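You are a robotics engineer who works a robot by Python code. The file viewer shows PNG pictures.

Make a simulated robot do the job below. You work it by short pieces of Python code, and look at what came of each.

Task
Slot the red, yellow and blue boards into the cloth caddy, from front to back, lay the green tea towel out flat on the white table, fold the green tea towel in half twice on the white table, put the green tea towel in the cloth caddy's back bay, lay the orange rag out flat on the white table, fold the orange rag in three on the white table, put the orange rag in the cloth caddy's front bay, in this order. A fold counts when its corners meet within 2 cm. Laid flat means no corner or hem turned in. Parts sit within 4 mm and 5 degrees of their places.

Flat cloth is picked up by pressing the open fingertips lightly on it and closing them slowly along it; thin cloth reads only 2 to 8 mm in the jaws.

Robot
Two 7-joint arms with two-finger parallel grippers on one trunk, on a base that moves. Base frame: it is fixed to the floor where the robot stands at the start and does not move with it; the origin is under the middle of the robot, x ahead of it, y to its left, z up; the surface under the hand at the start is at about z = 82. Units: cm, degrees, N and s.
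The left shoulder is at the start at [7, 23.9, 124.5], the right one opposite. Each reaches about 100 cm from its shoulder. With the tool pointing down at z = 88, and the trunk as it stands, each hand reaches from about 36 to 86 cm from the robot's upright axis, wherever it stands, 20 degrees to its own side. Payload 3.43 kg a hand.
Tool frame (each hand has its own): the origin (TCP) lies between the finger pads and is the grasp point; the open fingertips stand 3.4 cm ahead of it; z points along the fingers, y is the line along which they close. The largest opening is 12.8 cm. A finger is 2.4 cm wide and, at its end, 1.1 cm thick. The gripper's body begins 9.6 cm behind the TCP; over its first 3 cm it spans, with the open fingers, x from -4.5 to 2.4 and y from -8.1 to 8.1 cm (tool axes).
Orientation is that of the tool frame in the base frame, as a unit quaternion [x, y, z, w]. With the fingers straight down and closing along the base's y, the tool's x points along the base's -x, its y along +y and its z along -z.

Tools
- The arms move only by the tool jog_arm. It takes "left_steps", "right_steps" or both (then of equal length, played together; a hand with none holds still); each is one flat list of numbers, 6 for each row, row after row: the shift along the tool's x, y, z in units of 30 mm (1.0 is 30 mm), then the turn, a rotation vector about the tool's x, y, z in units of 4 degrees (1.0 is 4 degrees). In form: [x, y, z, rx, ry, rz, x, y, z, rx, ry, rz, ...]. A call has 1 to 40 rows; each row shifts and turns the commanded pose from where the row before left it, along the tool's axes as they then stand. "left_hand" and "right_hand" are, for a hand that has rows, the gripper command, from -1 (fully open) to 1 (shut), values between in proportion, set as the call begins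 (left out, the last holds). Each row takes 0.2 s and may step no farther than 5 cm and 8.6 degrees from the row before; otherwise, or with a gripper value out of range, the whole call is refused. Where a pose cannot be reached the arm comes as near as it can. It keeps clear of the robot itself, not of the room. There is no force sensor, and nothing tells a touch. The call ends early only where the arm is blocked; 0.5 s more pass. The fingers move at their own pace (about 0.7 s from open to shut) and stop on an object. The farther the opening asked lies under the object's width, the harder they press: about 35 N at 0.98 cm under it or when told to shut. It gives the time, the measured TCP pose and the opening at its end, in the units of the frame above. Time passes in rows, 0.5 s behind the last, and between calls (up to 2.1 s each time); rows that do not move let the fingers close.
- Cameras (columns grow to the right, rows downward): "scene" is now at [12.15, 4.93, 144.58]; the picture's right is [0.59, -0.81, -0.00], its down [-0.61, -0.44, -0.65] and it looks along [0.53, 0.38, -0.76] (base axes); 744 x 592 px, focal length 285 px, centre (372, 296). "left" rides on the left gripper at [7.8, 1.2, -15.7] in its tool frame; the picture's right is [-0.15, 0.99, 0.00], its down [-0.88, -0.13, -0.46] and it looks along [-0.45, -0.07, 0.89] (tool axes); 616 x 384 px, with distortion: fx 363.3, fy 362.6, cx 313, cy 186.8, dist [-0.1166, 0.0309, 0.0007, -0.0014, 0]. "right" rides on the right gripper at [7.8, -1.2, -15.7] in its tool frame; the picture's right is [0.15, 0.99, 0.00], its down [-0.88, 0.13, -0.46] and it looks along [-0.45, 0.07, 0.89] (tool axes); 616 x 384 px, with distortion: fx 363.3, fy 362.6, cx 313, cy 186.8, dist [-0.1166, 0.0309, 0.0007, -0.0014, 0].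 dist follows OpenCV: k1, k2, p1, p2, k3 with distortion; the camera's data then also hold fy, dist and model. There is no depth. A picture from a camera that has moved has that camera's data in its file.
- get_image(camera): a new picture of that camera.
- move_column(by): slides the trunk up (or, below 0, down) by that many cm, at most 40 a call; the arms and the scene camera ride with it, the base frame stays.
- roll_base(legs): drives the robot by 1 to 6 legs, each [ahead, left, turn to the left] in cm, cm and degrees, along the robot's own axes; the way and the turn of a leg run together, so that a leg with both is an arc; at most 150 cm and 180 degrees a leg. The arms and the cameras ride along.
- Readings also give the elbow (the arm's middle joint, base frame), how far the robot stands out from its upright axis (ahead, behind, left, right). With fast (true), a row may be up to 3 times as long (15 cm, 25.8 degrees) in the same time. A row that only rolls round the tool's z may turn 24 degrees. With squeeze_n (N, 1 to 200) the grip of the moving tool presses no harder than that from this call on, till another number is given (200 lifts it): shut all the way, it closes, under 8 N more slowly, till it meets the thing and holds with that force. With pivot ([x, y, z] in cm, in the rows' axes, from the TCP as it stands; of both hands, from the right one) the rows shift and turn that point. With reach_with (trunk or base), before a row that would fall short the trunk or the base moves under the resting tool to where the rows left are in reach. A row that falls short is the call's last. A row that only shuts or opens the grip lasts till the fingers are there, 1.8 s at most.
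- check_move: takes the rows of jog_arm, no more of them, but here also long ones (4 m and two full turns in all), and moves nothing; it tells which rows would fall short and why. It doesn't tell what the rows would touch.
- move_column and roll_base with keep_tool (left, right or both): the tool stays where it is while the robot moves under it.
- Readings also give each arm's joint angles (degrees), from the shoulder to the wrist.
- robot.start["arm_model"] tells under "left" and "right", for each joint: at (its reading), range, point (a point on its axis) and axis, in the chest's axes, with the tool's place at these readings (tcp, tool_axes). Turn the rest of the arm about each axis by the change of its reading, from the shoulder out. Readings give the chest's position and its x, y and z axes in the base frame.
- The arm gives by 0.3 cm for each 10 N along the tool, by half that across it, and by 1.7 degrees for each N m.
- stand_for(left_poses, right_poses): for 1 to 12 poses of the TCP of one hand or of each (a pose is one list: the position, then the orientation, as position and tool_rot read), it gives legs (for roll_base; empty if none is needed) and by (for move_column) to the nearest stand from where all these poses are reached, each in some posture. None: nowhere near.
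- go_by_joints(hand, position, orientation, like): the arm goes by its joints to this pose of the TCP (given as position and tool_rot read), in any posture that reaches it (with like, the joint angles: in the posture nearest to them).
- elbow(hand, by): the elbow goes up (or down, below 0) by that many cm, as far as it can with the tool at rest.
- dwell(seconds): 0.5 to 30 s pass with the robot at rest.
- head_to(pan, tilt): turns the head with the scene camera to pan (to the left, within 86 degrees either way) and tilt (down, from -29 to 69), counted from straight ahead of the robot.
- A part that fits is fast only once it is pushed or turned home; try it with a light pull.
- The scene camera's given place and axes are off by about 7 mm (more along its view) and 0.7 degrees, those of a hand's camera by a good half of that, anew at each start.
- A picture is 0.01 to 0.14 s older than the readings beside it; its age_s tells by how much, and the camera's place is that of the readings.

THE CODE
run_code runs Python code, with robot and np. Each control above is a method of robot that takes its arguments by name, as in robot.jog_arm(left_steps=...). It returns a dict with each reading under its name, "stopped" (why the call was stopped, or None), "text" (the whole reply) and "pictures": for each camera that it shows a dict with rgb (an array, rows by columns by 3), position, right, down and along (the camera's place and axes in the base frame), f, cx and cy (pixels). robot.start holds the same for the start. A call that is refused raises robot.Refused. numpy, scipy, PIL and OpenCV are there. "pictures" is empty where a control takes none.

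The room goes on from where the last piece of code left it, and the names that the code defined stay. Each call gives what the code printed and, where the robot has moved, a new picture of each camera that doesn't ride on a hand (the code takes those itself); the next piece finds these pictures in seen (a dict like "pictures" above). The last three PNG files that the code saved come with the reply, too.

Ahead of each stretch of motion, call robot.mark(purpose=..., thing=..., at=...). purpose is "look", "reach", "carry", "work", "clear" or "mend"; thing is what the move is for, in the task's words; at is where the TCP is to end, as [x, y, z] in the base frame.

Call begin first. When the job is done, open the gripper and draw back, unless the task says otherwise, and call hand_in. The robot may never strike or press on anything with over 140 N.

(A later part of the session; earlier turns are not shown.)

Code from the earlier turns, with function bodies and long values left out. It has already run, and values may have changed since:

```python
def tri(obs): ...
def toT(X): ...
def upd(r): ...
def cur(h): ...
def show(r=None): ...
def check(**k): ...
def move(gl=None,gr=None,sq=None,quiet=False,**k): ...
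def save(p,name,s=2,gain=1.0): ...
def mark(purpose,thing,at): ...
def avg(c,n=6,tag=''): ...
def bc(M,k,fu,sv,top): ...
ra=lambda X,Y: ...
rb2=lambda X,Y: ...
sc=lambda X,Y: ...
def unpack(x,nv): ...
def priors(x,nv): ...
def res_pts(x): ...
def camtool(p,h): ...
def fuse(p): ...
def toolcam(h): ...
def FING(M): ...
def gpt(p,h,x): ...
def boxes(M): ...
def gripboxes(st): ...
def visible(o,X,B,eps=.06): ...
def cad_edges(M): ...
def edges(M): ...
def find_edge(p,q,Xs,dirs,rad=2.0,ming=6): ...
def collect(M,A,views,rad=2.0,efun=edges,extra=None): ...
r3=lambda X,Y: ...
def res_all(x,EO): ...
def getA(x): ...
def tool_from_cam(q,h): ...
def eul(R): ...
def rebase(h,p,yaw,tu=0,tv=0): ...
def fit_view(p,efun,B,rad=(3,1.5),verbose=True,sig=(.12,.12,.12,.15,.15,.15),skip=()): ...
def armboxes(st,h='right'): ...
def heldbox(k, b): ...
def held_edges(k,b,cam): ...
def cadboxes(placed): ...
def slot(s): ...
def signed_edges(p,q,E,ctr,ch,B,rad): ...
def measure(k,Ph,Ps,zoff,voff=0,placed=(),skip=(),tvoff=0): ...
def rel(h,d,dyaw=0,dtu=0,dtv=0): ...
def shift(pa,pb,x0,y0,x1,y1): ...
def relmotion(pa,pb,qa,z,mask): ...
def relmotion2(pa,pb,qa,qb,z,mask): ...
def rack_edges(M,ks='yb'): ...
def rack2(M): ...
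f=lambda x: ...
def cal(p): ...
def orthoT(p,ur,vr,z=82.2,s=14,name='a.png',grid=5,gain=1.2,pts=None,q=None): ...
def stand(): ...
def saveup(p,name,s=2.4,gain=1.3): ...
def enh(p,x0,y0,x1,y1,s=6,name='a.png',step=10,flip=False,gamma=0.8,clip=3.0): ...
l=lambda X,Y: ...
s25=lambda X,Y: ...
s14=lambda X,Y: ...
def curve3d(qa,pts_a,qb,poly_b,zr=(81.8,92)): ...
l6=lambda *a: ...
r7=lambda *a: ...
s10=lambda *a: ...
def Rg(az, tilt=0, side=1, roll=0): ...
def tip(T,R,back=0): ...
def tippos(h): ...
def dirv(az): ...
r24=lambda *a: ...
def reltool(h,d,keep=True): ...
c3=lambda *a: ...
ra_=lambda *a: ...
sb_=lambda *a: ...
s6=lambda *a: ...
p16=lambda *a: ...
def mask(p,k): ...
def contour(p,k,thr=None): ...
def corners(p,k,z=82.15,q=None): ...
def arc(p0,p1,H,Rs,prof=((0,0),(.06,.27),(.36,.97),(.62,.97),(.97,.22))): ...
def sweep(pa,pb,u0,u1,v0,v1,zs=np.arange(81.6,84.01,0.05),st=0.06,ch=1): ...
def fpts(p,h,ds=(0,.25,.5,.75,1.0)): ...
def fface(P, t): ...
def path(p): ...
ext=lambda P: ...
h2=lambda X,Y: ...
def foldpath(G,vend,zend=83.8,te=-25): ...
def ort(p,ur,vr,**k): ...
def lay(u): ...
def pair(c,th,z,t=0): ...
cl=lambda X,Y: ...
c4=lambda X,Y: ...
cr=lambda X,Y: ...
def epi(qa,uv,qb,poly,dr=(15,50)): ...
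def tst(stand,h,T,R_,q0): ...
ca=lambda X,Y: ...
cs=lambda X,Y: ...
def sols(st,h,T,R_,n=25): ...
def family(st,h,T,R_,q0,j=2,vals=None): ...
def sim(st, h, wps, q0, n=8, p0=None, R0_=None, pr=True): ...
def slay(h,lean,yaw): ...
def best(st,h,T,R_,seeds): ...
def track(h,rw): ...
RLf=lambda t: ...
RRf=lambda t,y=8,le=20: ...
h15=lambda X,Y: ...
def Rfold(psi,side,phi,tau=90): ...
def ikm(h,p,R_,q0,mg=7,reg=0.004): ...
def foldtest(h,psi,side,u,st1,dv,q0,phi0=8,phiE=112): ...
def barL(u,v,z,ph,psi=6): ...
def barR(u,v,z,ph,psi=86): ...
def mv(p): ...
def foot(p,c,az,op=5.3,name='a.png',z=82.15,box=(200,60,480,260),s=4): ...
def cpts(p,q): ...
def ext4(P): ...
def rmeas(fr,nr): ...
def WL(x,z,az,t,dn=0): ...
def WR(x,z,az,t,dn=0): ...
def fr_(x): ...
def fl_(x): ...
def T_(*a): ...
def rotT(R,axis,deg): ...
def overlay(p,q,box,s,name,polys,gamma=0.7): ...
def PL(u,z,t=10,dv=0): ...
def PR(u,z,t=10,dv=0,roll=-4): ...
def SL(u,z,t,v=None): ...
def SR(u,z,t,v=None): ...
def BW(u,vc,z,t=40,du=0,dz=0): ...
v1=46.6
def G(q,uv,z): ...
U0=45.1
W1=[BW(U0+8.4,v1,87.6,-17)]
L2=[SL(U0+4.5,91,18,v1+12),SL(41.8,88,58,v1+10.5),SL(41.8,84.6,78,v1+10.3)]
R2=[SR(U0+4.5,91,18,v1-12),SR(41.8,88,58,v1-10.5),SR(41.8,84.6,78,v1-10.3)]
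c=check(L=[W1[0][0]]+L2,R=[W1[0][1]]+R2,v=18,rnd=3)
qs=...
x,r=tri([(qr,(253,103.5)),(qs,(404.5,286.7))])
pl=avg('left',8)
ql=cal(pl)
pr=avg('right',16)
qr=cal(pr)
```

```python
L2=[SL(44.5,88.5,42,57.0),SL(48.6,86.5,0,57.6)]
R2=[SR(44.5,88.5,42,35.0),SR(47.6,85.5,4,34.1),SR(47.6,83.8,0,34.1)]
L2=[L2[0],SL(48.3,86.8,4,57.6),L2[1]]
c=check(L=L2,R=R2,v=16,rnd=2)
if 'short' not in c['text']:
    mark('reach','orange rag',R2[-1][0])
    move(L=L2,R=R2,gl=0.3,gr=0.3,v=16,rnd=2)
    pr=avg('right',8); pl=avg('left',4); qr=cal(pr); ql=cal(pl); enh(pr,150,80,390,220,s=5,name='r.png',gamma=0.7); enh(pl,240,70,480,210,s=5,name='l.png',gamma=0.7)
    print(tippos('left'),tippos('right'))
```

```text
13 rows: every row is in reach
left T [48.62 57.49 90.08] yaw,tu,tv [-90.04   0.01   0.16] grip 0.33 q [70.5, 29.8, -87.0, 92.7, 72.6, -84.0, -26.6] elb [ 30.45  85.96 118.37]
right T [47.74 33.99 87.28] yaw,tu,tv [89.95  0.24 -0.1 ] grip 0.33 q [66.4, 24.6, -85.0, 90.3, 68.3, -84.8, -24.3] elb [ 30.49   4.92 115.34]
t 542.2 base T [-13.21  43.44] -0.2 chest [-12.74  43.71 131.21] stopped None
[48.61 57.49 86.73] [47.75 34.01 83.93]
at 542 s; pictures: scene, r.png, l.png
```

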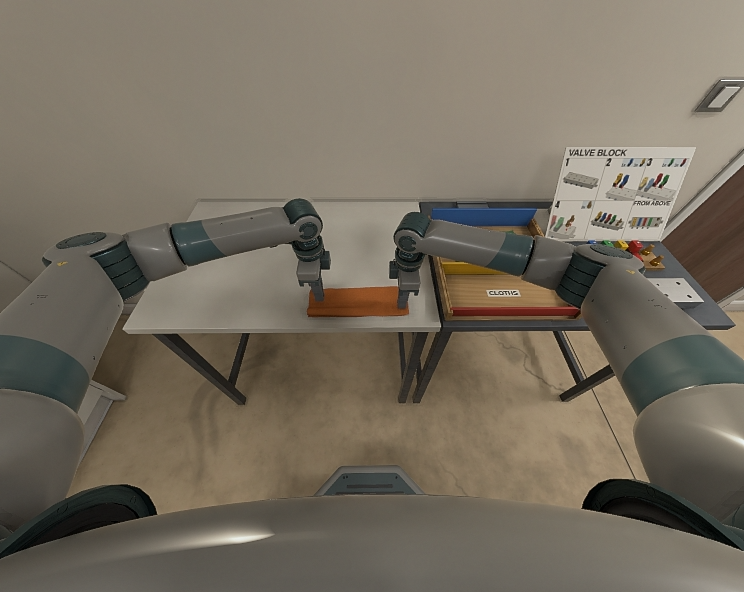

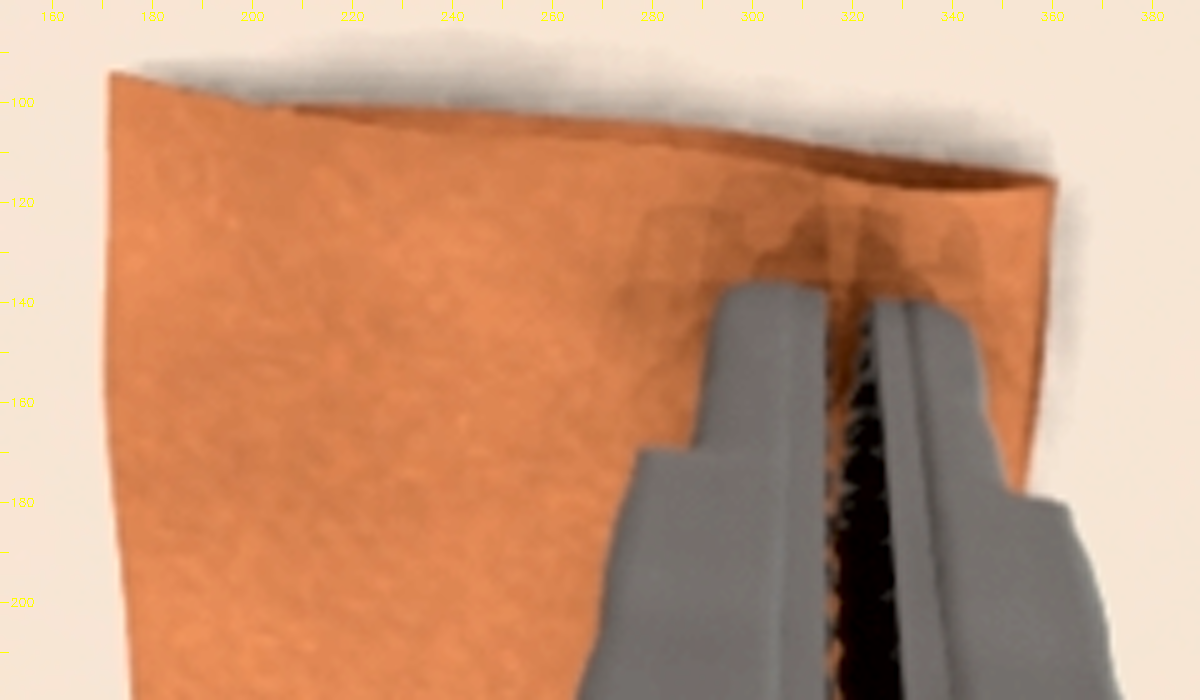

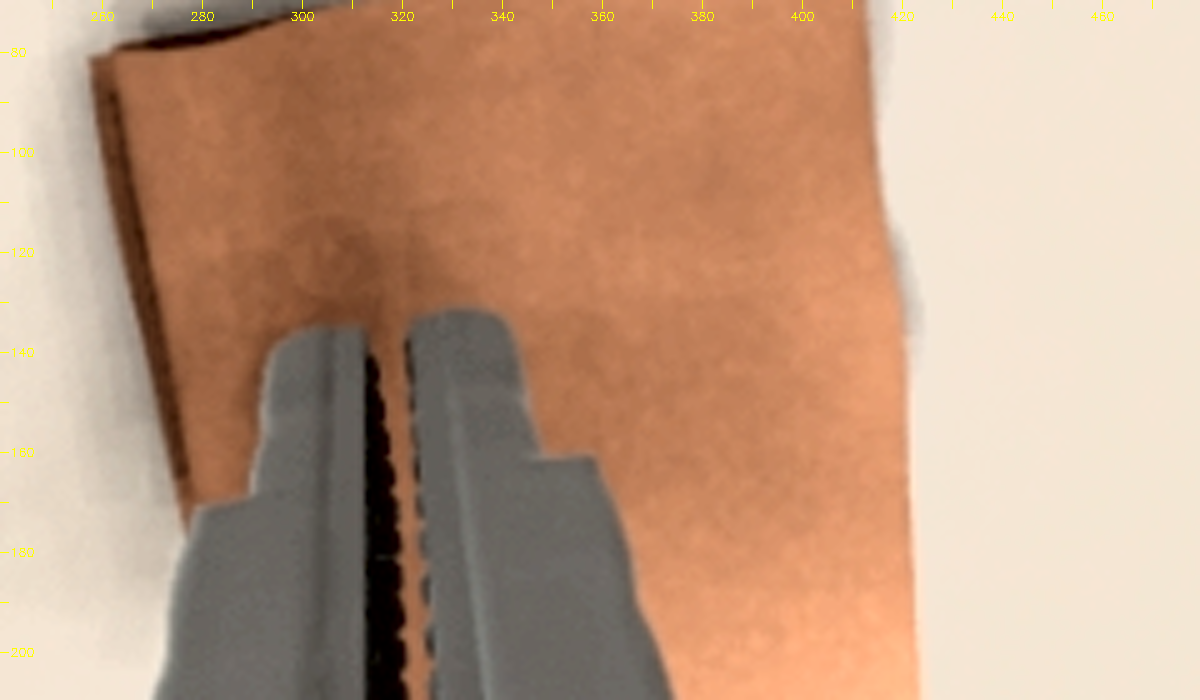

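```python
print('top',G(qr,(171.5,94),82.15),'c1~',G(qr,(205,101),82.5),'c2',G(qr,(361,116),82.75))
mark('work','orange rag',[46.4,34.0,86.1])
move(R=[SR(47.6,82.72,0,34.05)],v=4,quiet=True); print(tippos('right'))
pr=avg('right',6); qr=cal(pr); enh(pr,150,80,390,220,s=5,name='r0.png',gamma=0.7)
```

```text
top [56.08 32.21 82.15] c1~ [54.11 32.27 82.5 ] c2 [45.65 31.85 82.75]
[47.49 34.19 82.72]
at 543 s; pictures: scene, r0.png
```

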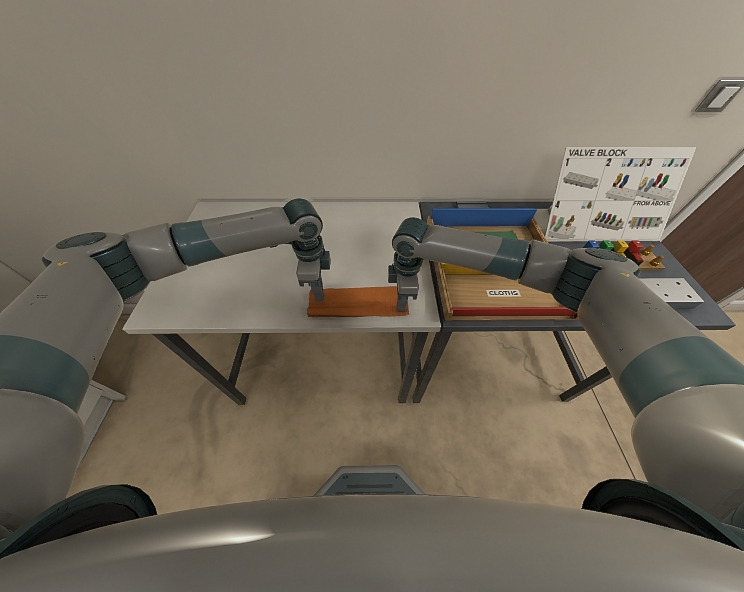

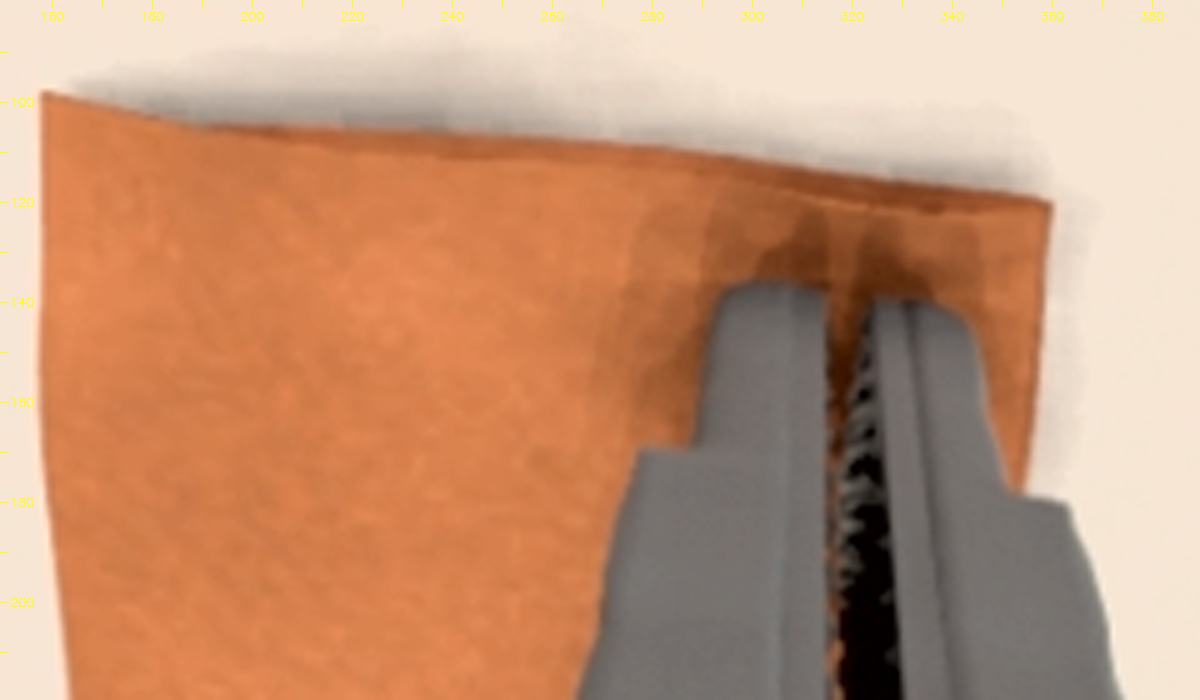

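```python
print('top',G(qr,(158,98),82.15),'c1~',G(qr,(188,104.5),82.5),'c2',G(qr,(360,120.5),82.6))
ps0=avg('scene',8)
move(R=[rel('right',[-0.85,0,0])],keep=True,v=2.5,quiet=True); print(tippos('right'))
pr=avg('right',6); qr=cal(pr); enh(pr,130,80,390,220,s=5,name='r.png',gamma=0.7)
pl=avg('left',4); ql=cal(pl); enh(pl,240,50,480,190,s=5,name='l.png',gamma=0.7)
```

```text
top [56.07 32.16 82.15] c1~ [54.37 32.2  82.5 ] c2 [45.59 31.8  82.6 ]
[46.65 34.18 82.73]
at 544 s; pictures: scene, r.png, l.png
```

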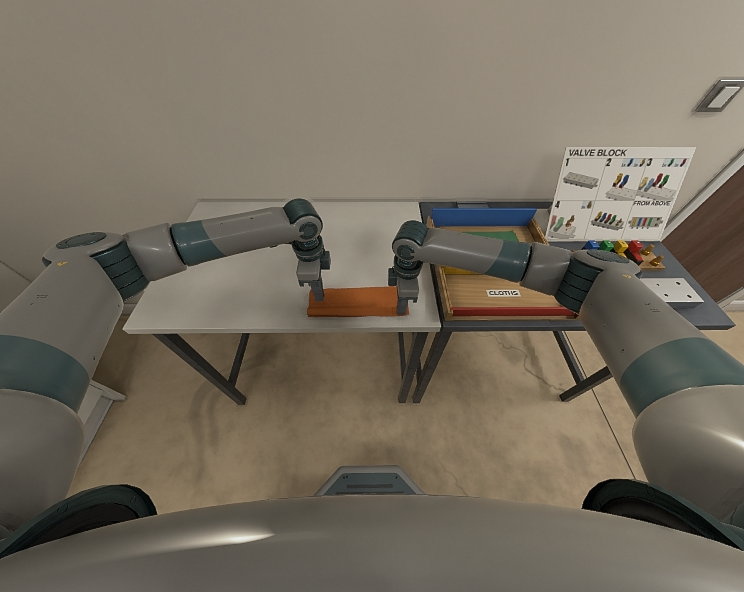

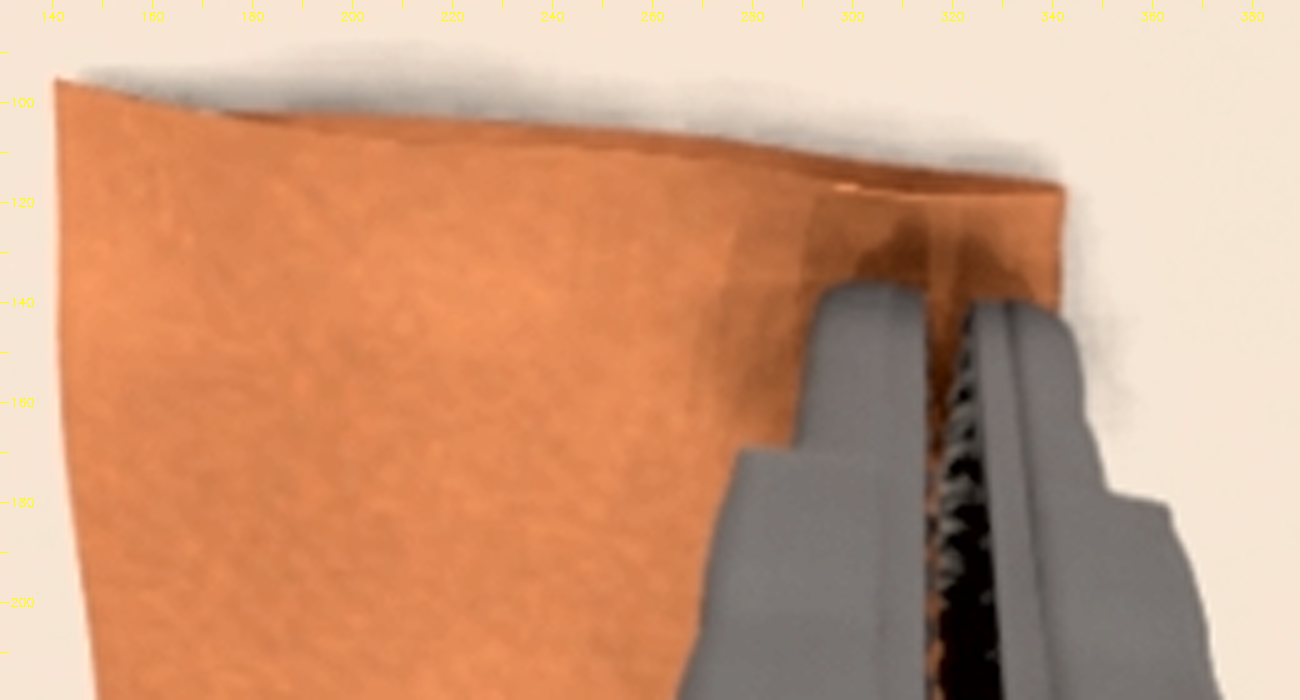

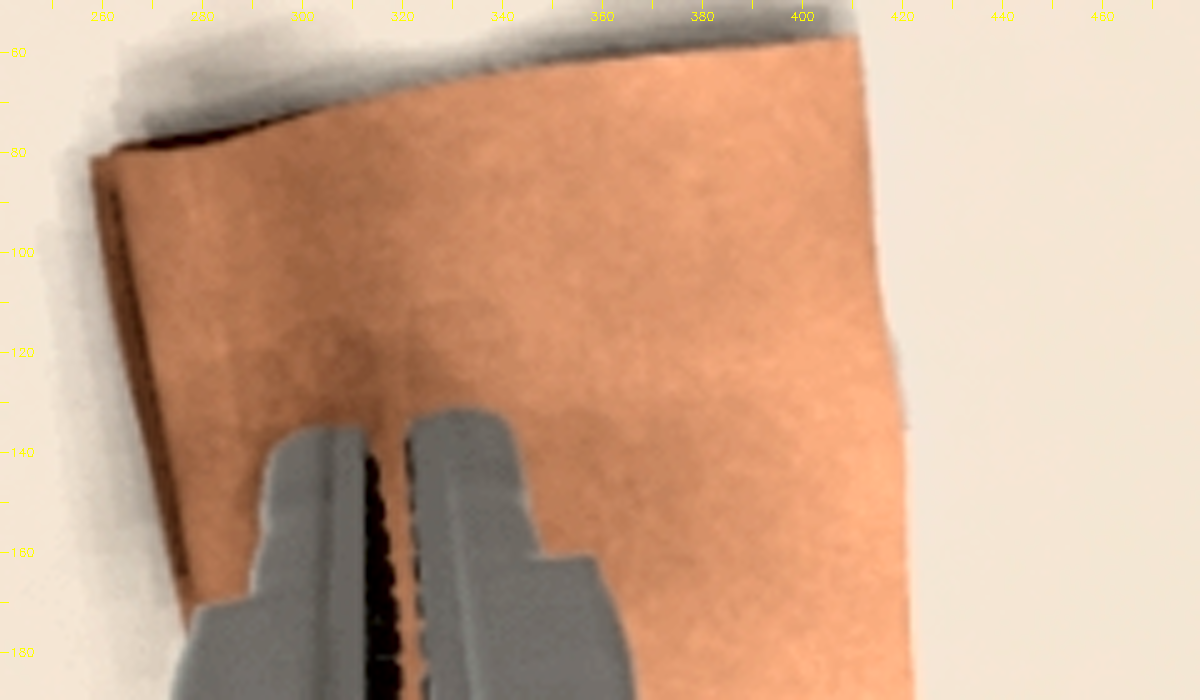

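```python
print('top',G(qr,(140.5,95),82.15),'c1~',G(qr,(172,102),82.5),'c2',G(qr,(342.5,117),82.6))
move(R=[rel('right',[0,0,-0.16])],keep=True,v=2,quiet=True); print(tippos('right'))
move(R=[rel('right',[-0.5,0,0])],keep=True,v=2,quiet=True); print(tippos('right'))
pr=avg('right',6); qr=cal(pr); enh(pr,120,80,380,220,s=5,name='r.png',gamma=0.7)
```

```text
top [56.13 32.17 82.15] c1~ [54.33 32.24 82.5 ] c2 [45.62 31.82 82.6 ]
[46.56 34.25 82.52]
[46.05 34.19 82.59]
at 546 s; pictures: scene, r.png
```

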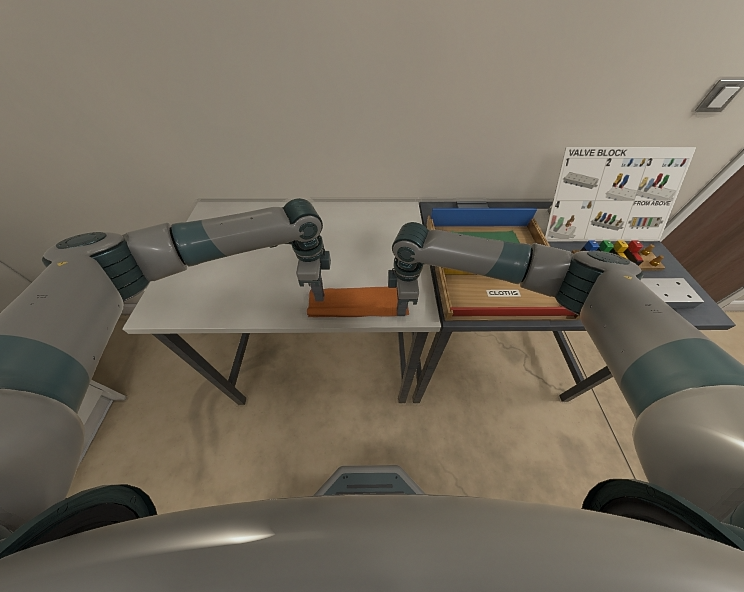

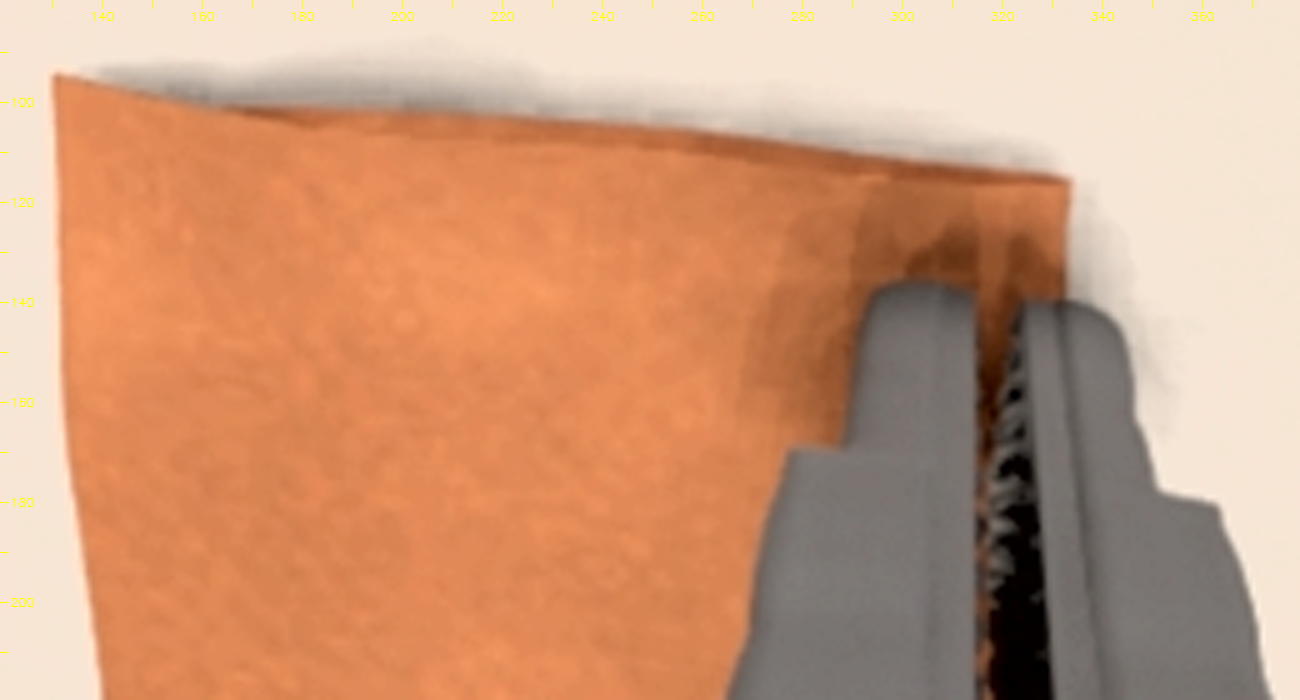

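```python
print('top',G(qr,(130,94),82.15),'c1~',G(qr,(162,101),82.5),'c2',G(qr,(333.5,115.5),82.5))
move(R=[rel('right',[0.25,0,-0.13])],keep=True,v=2,quiet=True); print(tippos('right'))
move(R=[rel('right',[-0.55,0,0])],keep=True,v=2,quiet=True); print(tippos('right'))
pr=avg('right',6); qr=cal(pr); enh(pr,110,80,370,220,s=5,name='r.png',gamma=0.7)
```

```text
top [56.06 32.18 82.15] c1~ [54.22 32.25 82.5 ] c2 [45.49 31.83 82.5 ]
[46.25 34.23 82.42]
[45.83 34.23 82.25]
at 548 s; pictures: scene, r.png
```

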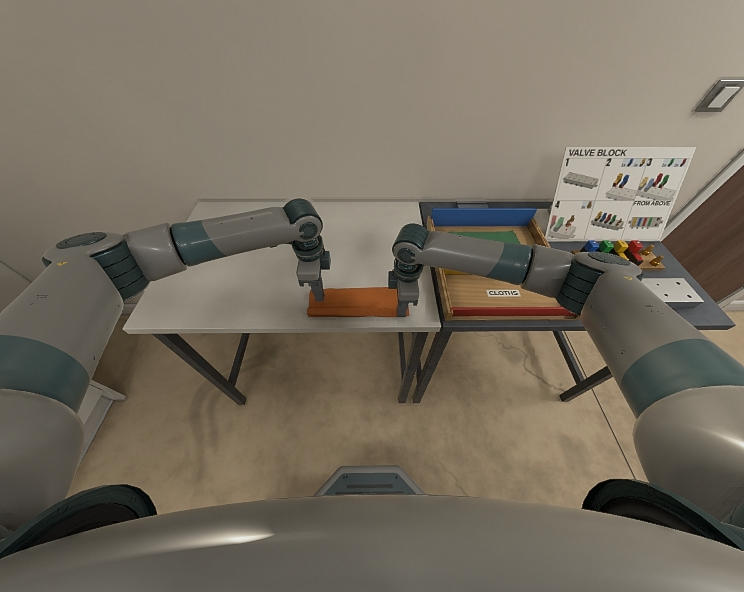

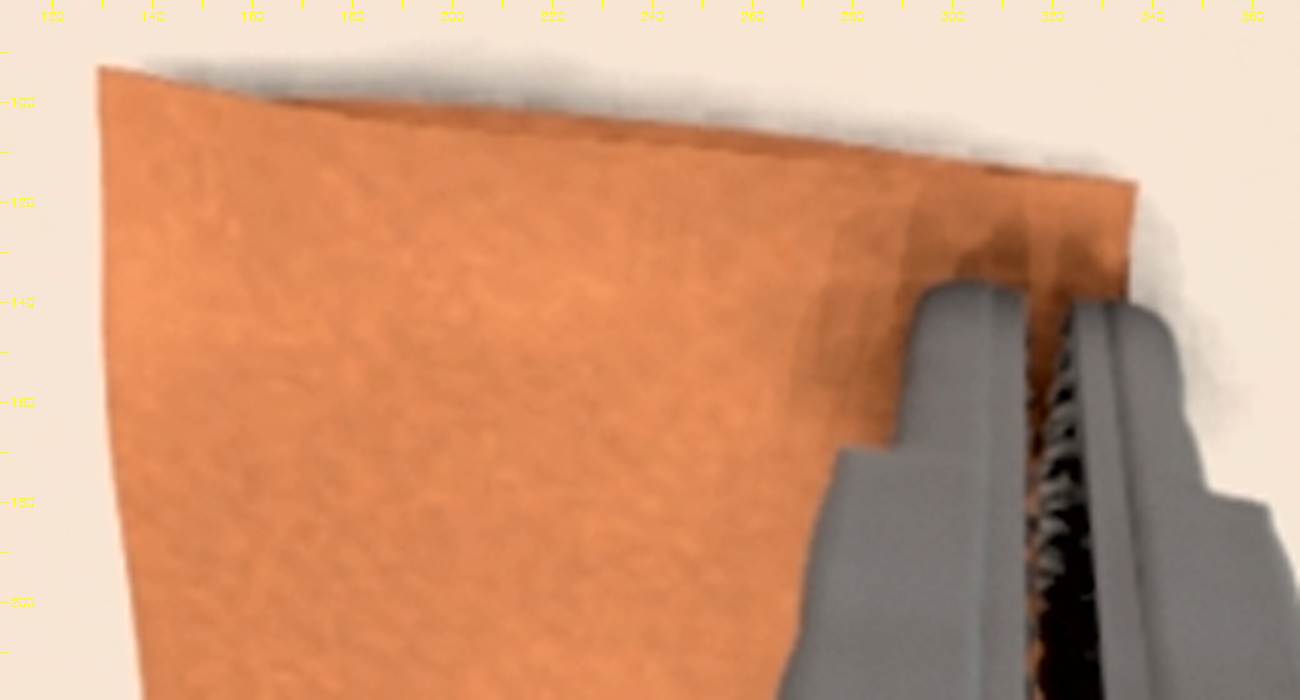

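```python
print('top',G(qr,(129,93),82.15),G(qr,(130.5,150),82.2),G(qr,(136,205),82.3),'c1~',G(qr,(163,99.5),82.5),'c2',G(qr,(337,116),82.35))
hem=G(qr,(130.2,135),82.15); print(hem)
uc=hem[0]-0.6-1.15*np.cos(np.radians(9))
R2=[SR(46.0,84.6,0,34.15),SR(uc-1.0,84.8,-7,34.0),SR(uc,83.7,-9,33.95)]
c=check(R=R2,v=10,rnd=1.0)
if 'short' not in c['text']:
    mark('reach','orange rag',R2[-1][0])
    move(R=R2[:1],v=8,quiet=True)
    move(R=R2[1:],gr=2.3,v=10,rnd=1.0,keep=True)
    pr=avg('right',8); qr=cal(pr); enh(pr,240,90,500,230,s=5,name='r.png',gamma=0.7); print(tippos('right'),uc)
```

```text
top [55.84 31.98 82.15] [55.96 35.14 82.2 ] [55.88 38.57 82.3 ] c1~ [53.92 32.01 82.5 ] c2 [45.17 31.72 82.35]
[55.93 34.28 82.15]
7 rows: every row is in reach
left T [48.61 57.5  90.09] yaw,tu,tv [-90.04  -0.07   0.09] grip 0.33 q [70.5, 29.9, -87.0, 92.8, 72.6, -84.0, -26.5] elb [ 30.45  85.96 118.37]
right T [54.71 34.07 87.04] yaw,tu,tv [90.09  0.29  9.26] grip 2.33 q [68.6, 15.0, -82.0, 62.3, 77.4, -88.3, -43.6] elb [ 33.07  11.37 116.21]
t 550.8 base T [-13.21  43.44] -0.2 chest [-12.71  43.73 131.21] stopped None
[54.17 34.09 83.73] 54.19415840831559
at 551 s; pictures: scene, r.png
```

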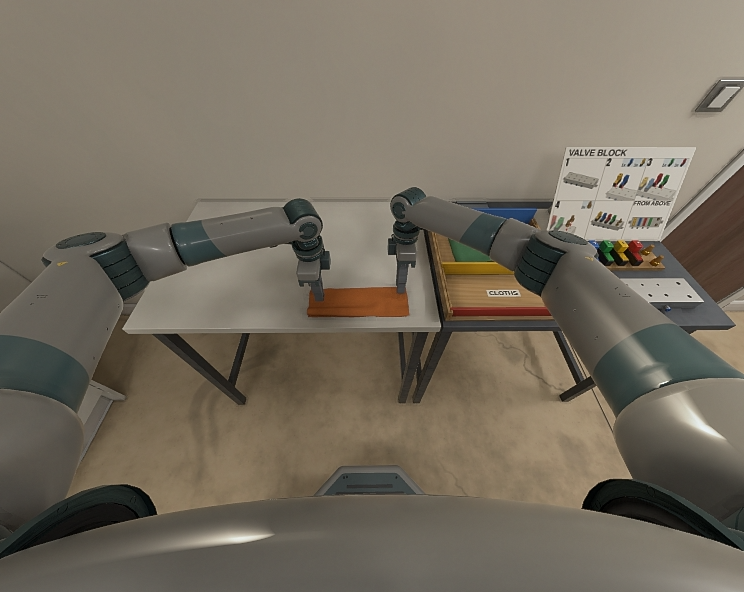

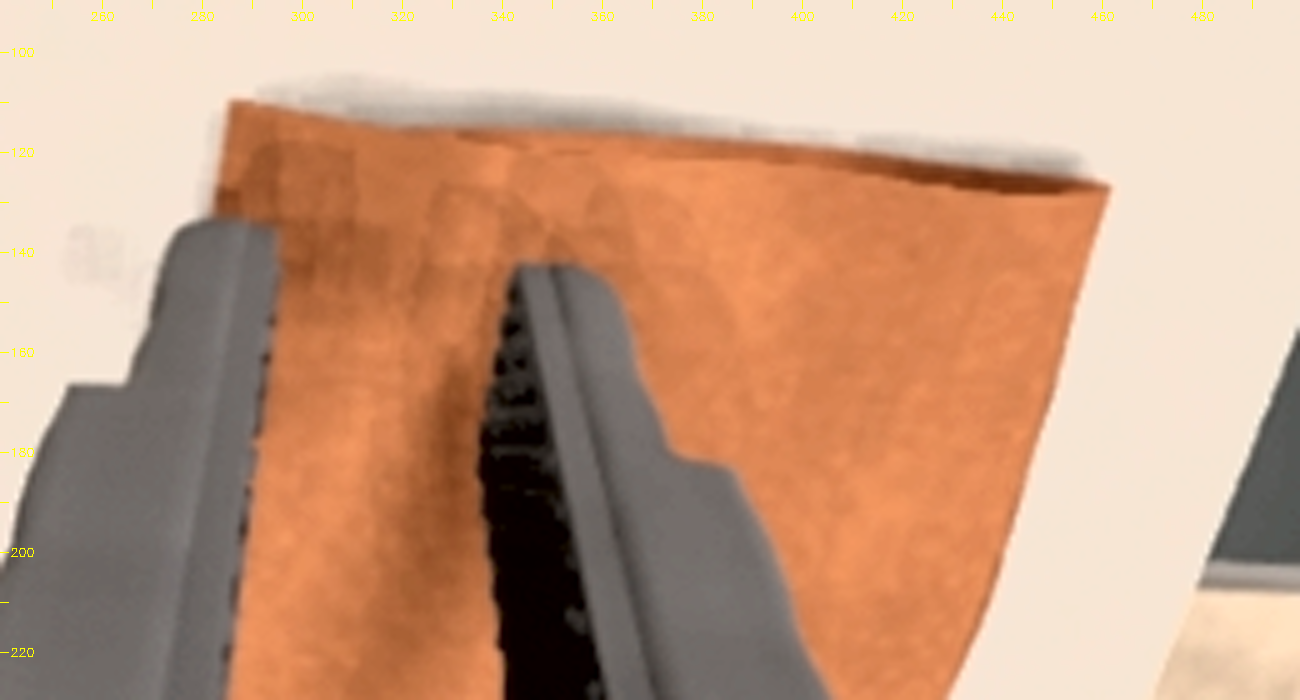

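```python
print('top',G(qr,(285.7,109.5),82.15),G(qr,(282,132),82.2),'c1~',G(qr,(318,115),82.5),'c2',G(qr,(461.5,127),82.7))
hem=G(qr,(282,132),82.2); uc=hem[0]-0.6-1.15
mark('work','orange rag',[uc-0.8,34,85.6])
move(R=[SR(uc,82.27,-9,33.95)],v=4,quiet=True); print(tippos('right'))
pr=avg('right',4); qr=cal(pr); enh(pr,240,90,500,230,s=5,name='r0.png',gamma=0.7)
move(R=[rel('right',[-1.25,0,0])],keep=True,v=2,quiet=True); print(tippos('right'))
pr=avg('right',6); qr=cal(pr); enh(pr,240,90,500,230,s=5,name='r.png',gamma=0.7)
p=avg('scene',8); qs=cal(p); enh(p,290,270,430,330,s=9,name='s.png',gamma=0.8)
```

```text
top [55.87 31.97 82.15] [55.93 33.25 82.2 ] c1~ [54.14 32.   82.5 ] c2 [45.52 31.75 82.7 ]
[54.24 33.83 82.43]
[53.05 33.76 82.47]
at 553 s; pictures: scene, r0.png, r.png, s.png
```

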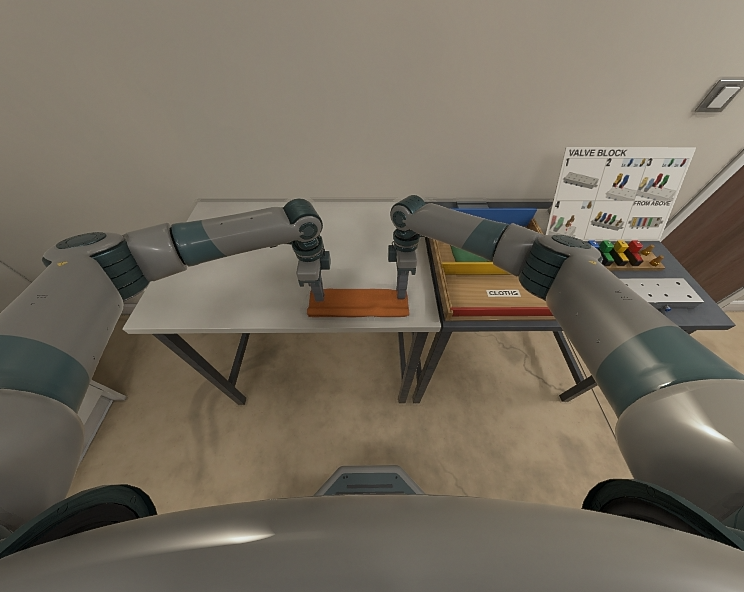

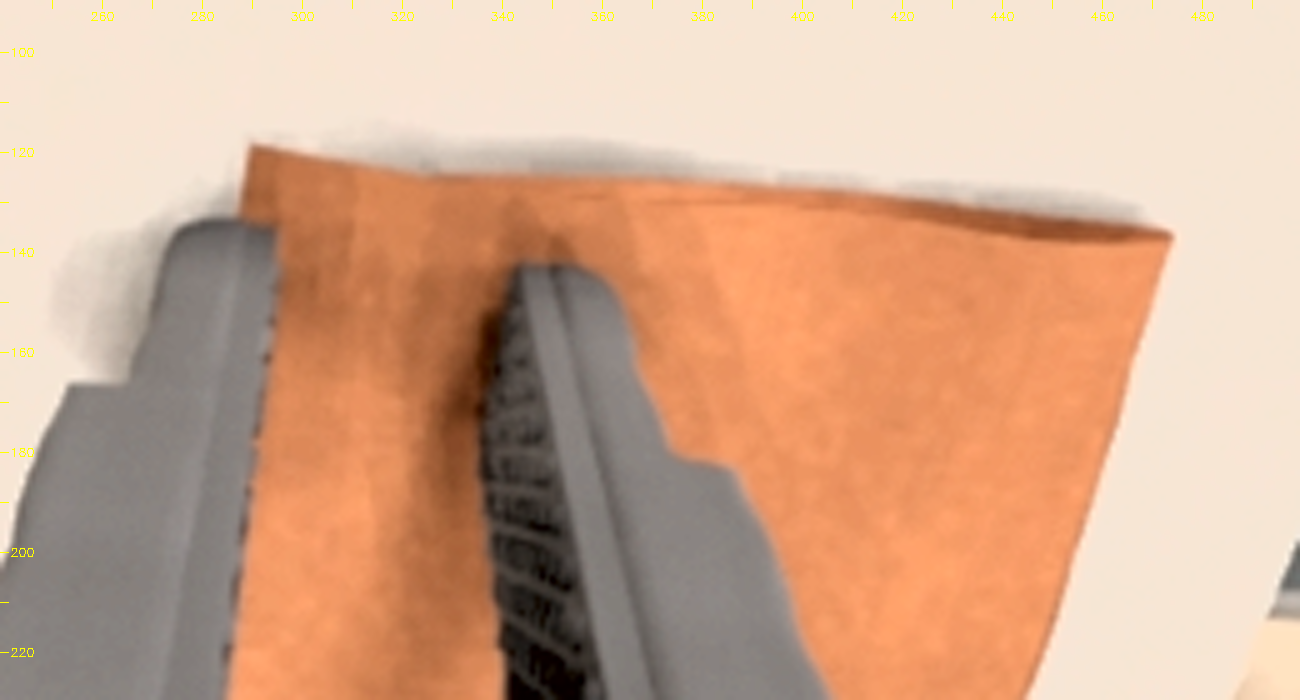

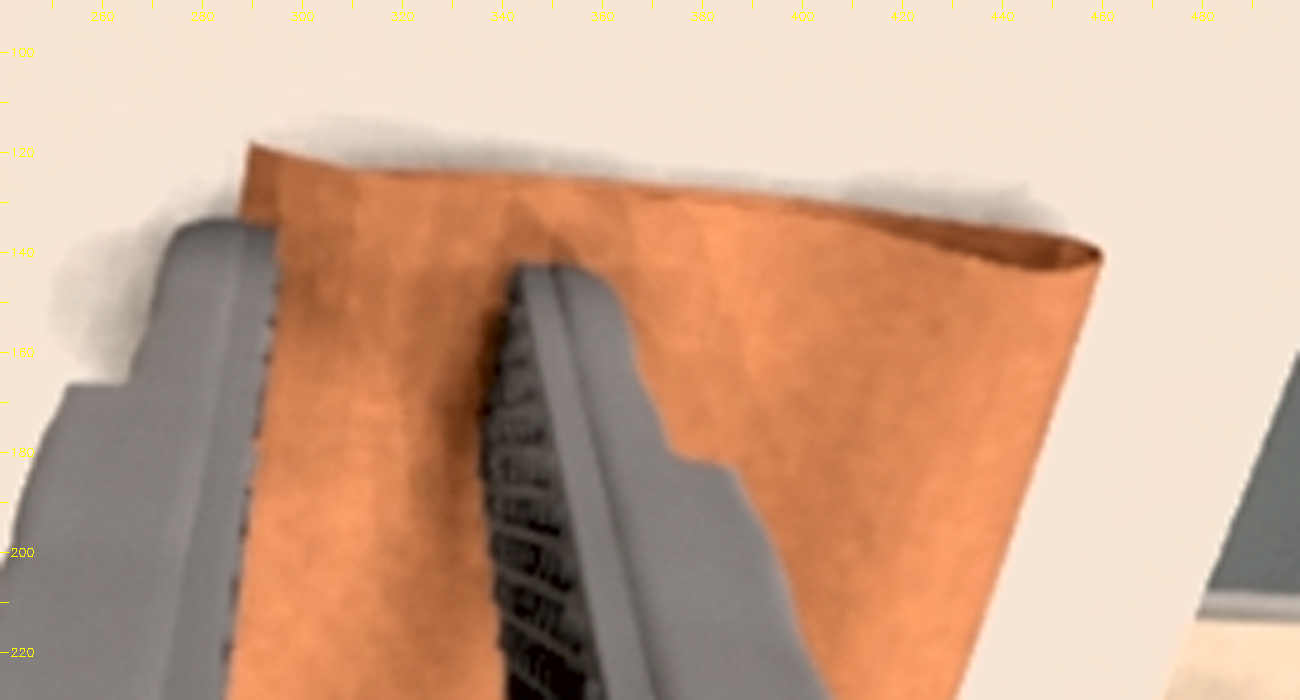

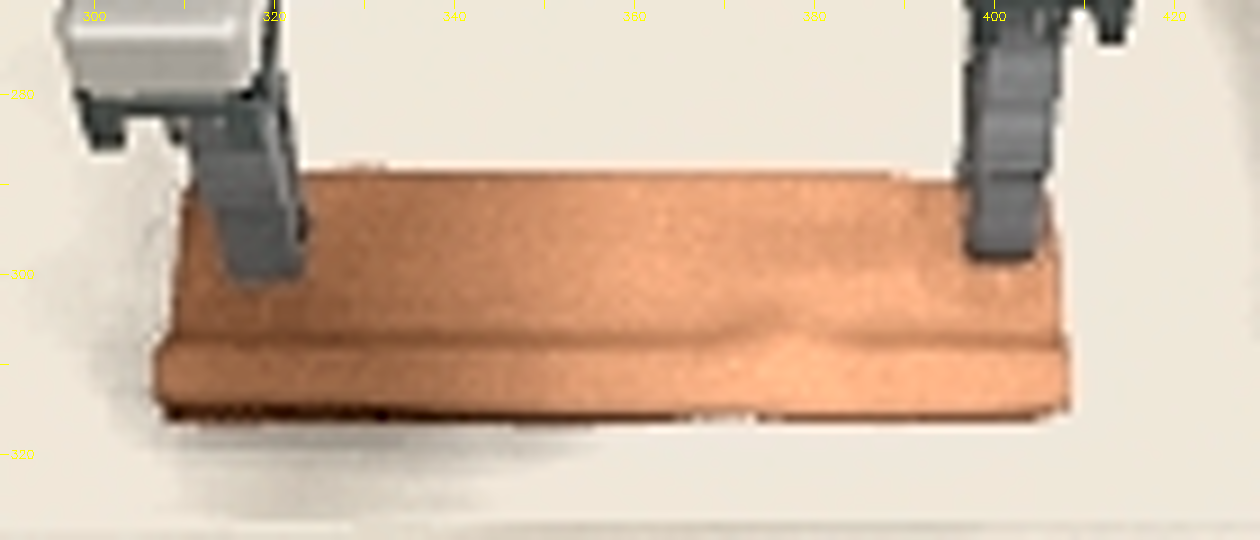

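```python
mark('clear','orange rag',[50.0,35.6,90])
R2=[SR(53.1,84.8,-9,33.8),SR(50.6,86.6,0,35.6)]
move(R=R2,v=8,rnd=1.0)
upd(robot.dwell(seconds=1.5))
pr=avg('right',8); qr=cal(pr); enh(pr,200,40,440,180,s=5,name='r.png',gamma=0.7)
pl=avg('left',6); ql=cal(pl); enh(pl,220,30,460,170,s=5,name='l.png',gamma=0.7)
p=avg('scene',8); qs=cal(p); enh(p,290,270,430,330,s=9,name='s.png',gamma=0.8)
```

```text
left T [48.63 57.52 90.08] yaw,tu,tv [-90.04  -0.07   0.09] grip 0.33 q [70.5, 29.8, -87.0, 92.7, 72.6, -84.0, -26.6] elb [ 30.45  85.96 118.37]
right T [50.47 35.66 89.83] yaw,tu,tv [89.79  0.04  0.48] grip 2.35 q [69.0, 21.0, -83.5, 84.3, 70.8, -86.9, -27.4] elb [ 31.93   7.26 116.68]
t 554.4 base T [-13.21  43.44] -0.2 chest [-12.73  43.73 131.23] stopped None
at 556 s; pictures: scene, r.png, l.png, s.png
```

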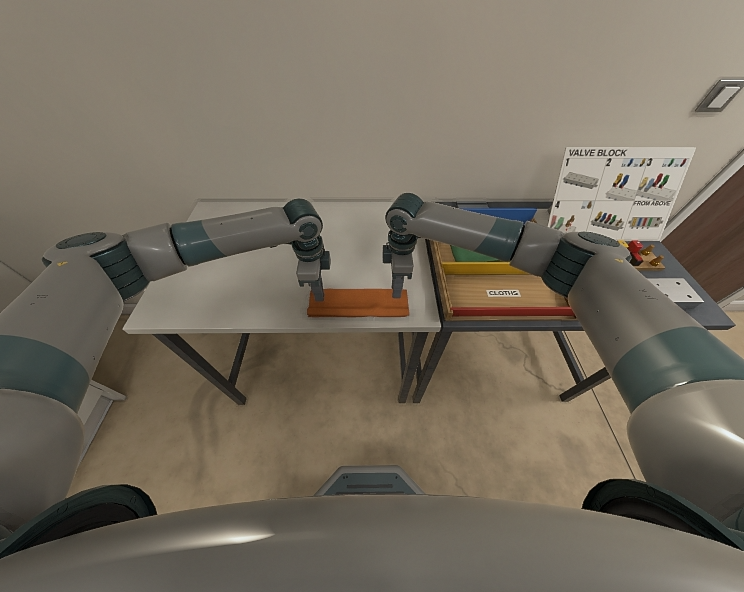

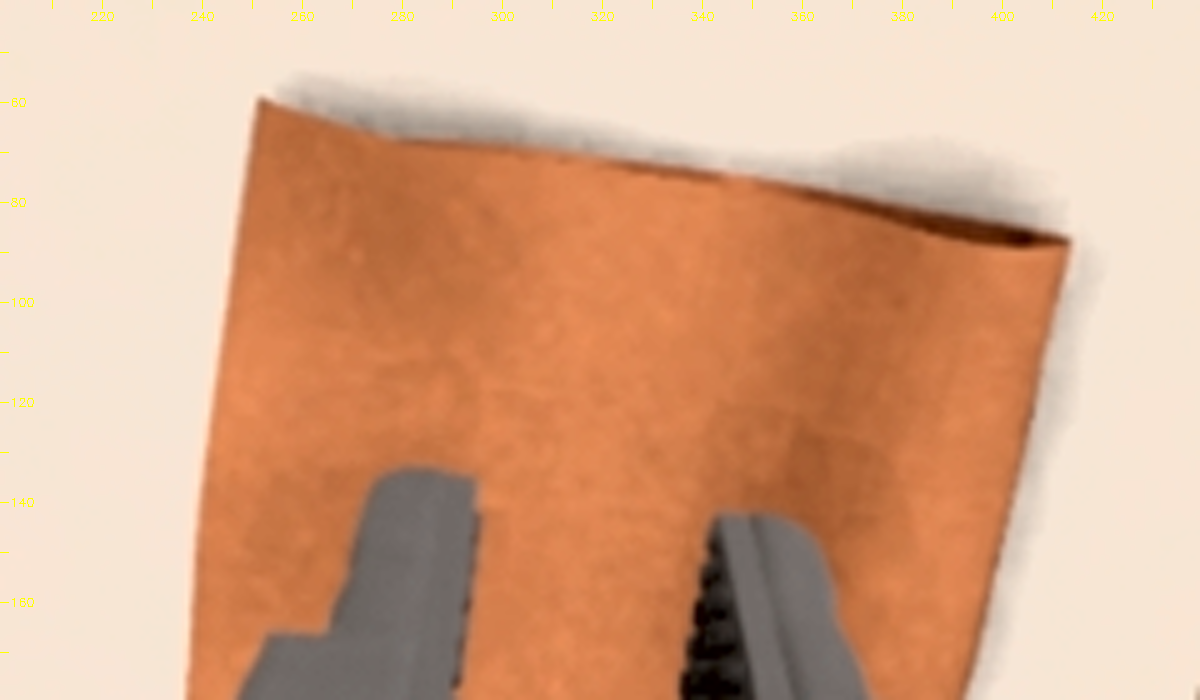

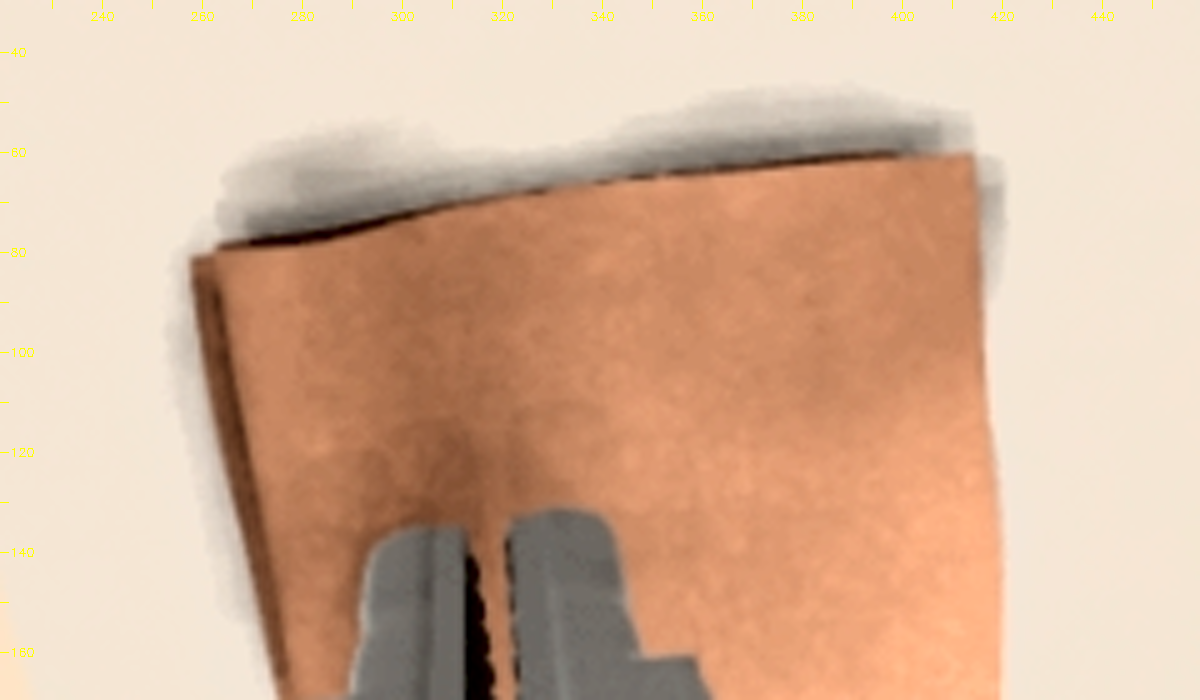

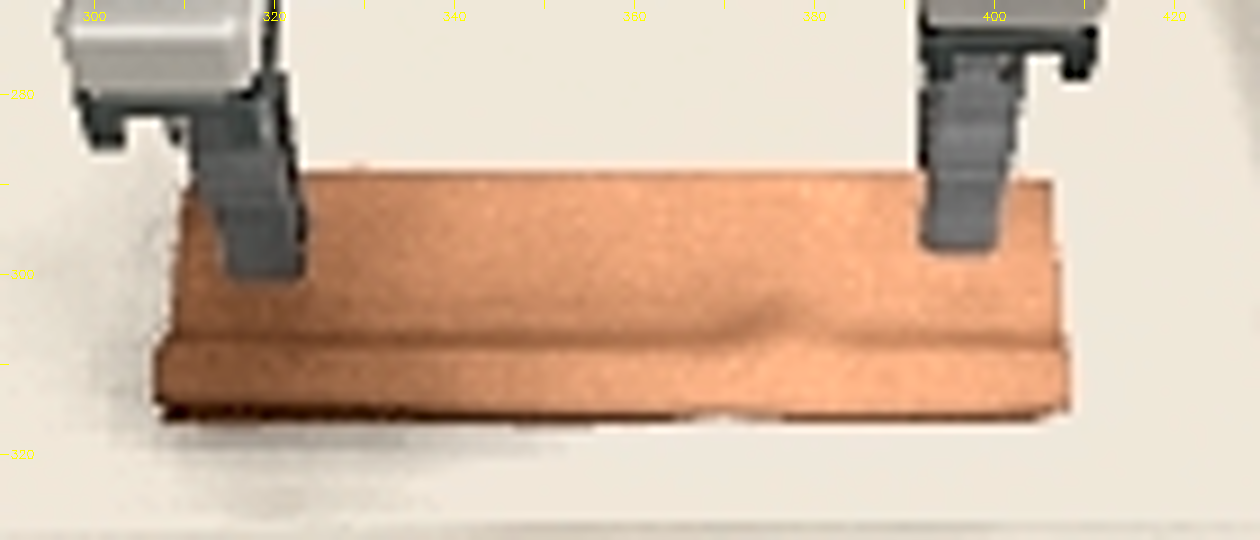

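```python
for z in (82.2,82.5): print('top R',G(qr,(251.5,59),z))
x,r=tri([(qr,(251.5,59)),(qs,(406.3,289.7))]); print('top R tri',toT(x).round(2),r)
print('junction',G(qr,(277,67.5),82.7),'c2 R',G(qr,(413.5,87.5),82.9))
x,r=tri([(ql,(414,60)),(qs,(310,290))]); print('top L tri',toT(x).round(2),r,G(ql,(414,60),82.7))
print('bottom L',G(ql,(257.5,81),82.2),'c2 L',G(ql,(262.5,79),83.0),'c1 L~',G(ql,(402,60),82.6))
enh(pr,235,45,315,95,s=15,name='r.png',gamma=0.8)
```

```text
top R [54.82 31.74 82.2 ]
top R [54.78 31.69 82.5 ]
top R tri [54.82 31.72 82.06] [0.05, 0.05]
junction [53.25 31.95 82.7 ] c2 R [45.13 31.89 82.9 ]
top L tri [54.97 61.39 82.21] [0.27, 0.27] [55.03 61.25 82.7 ]
bottom L [45.16 61.27 82.2 ] c2 L [45.64 61.47 83.  ] c1 L~ [54.31 61.33 82.6 ]
at 556 s; pictures: r.png
```

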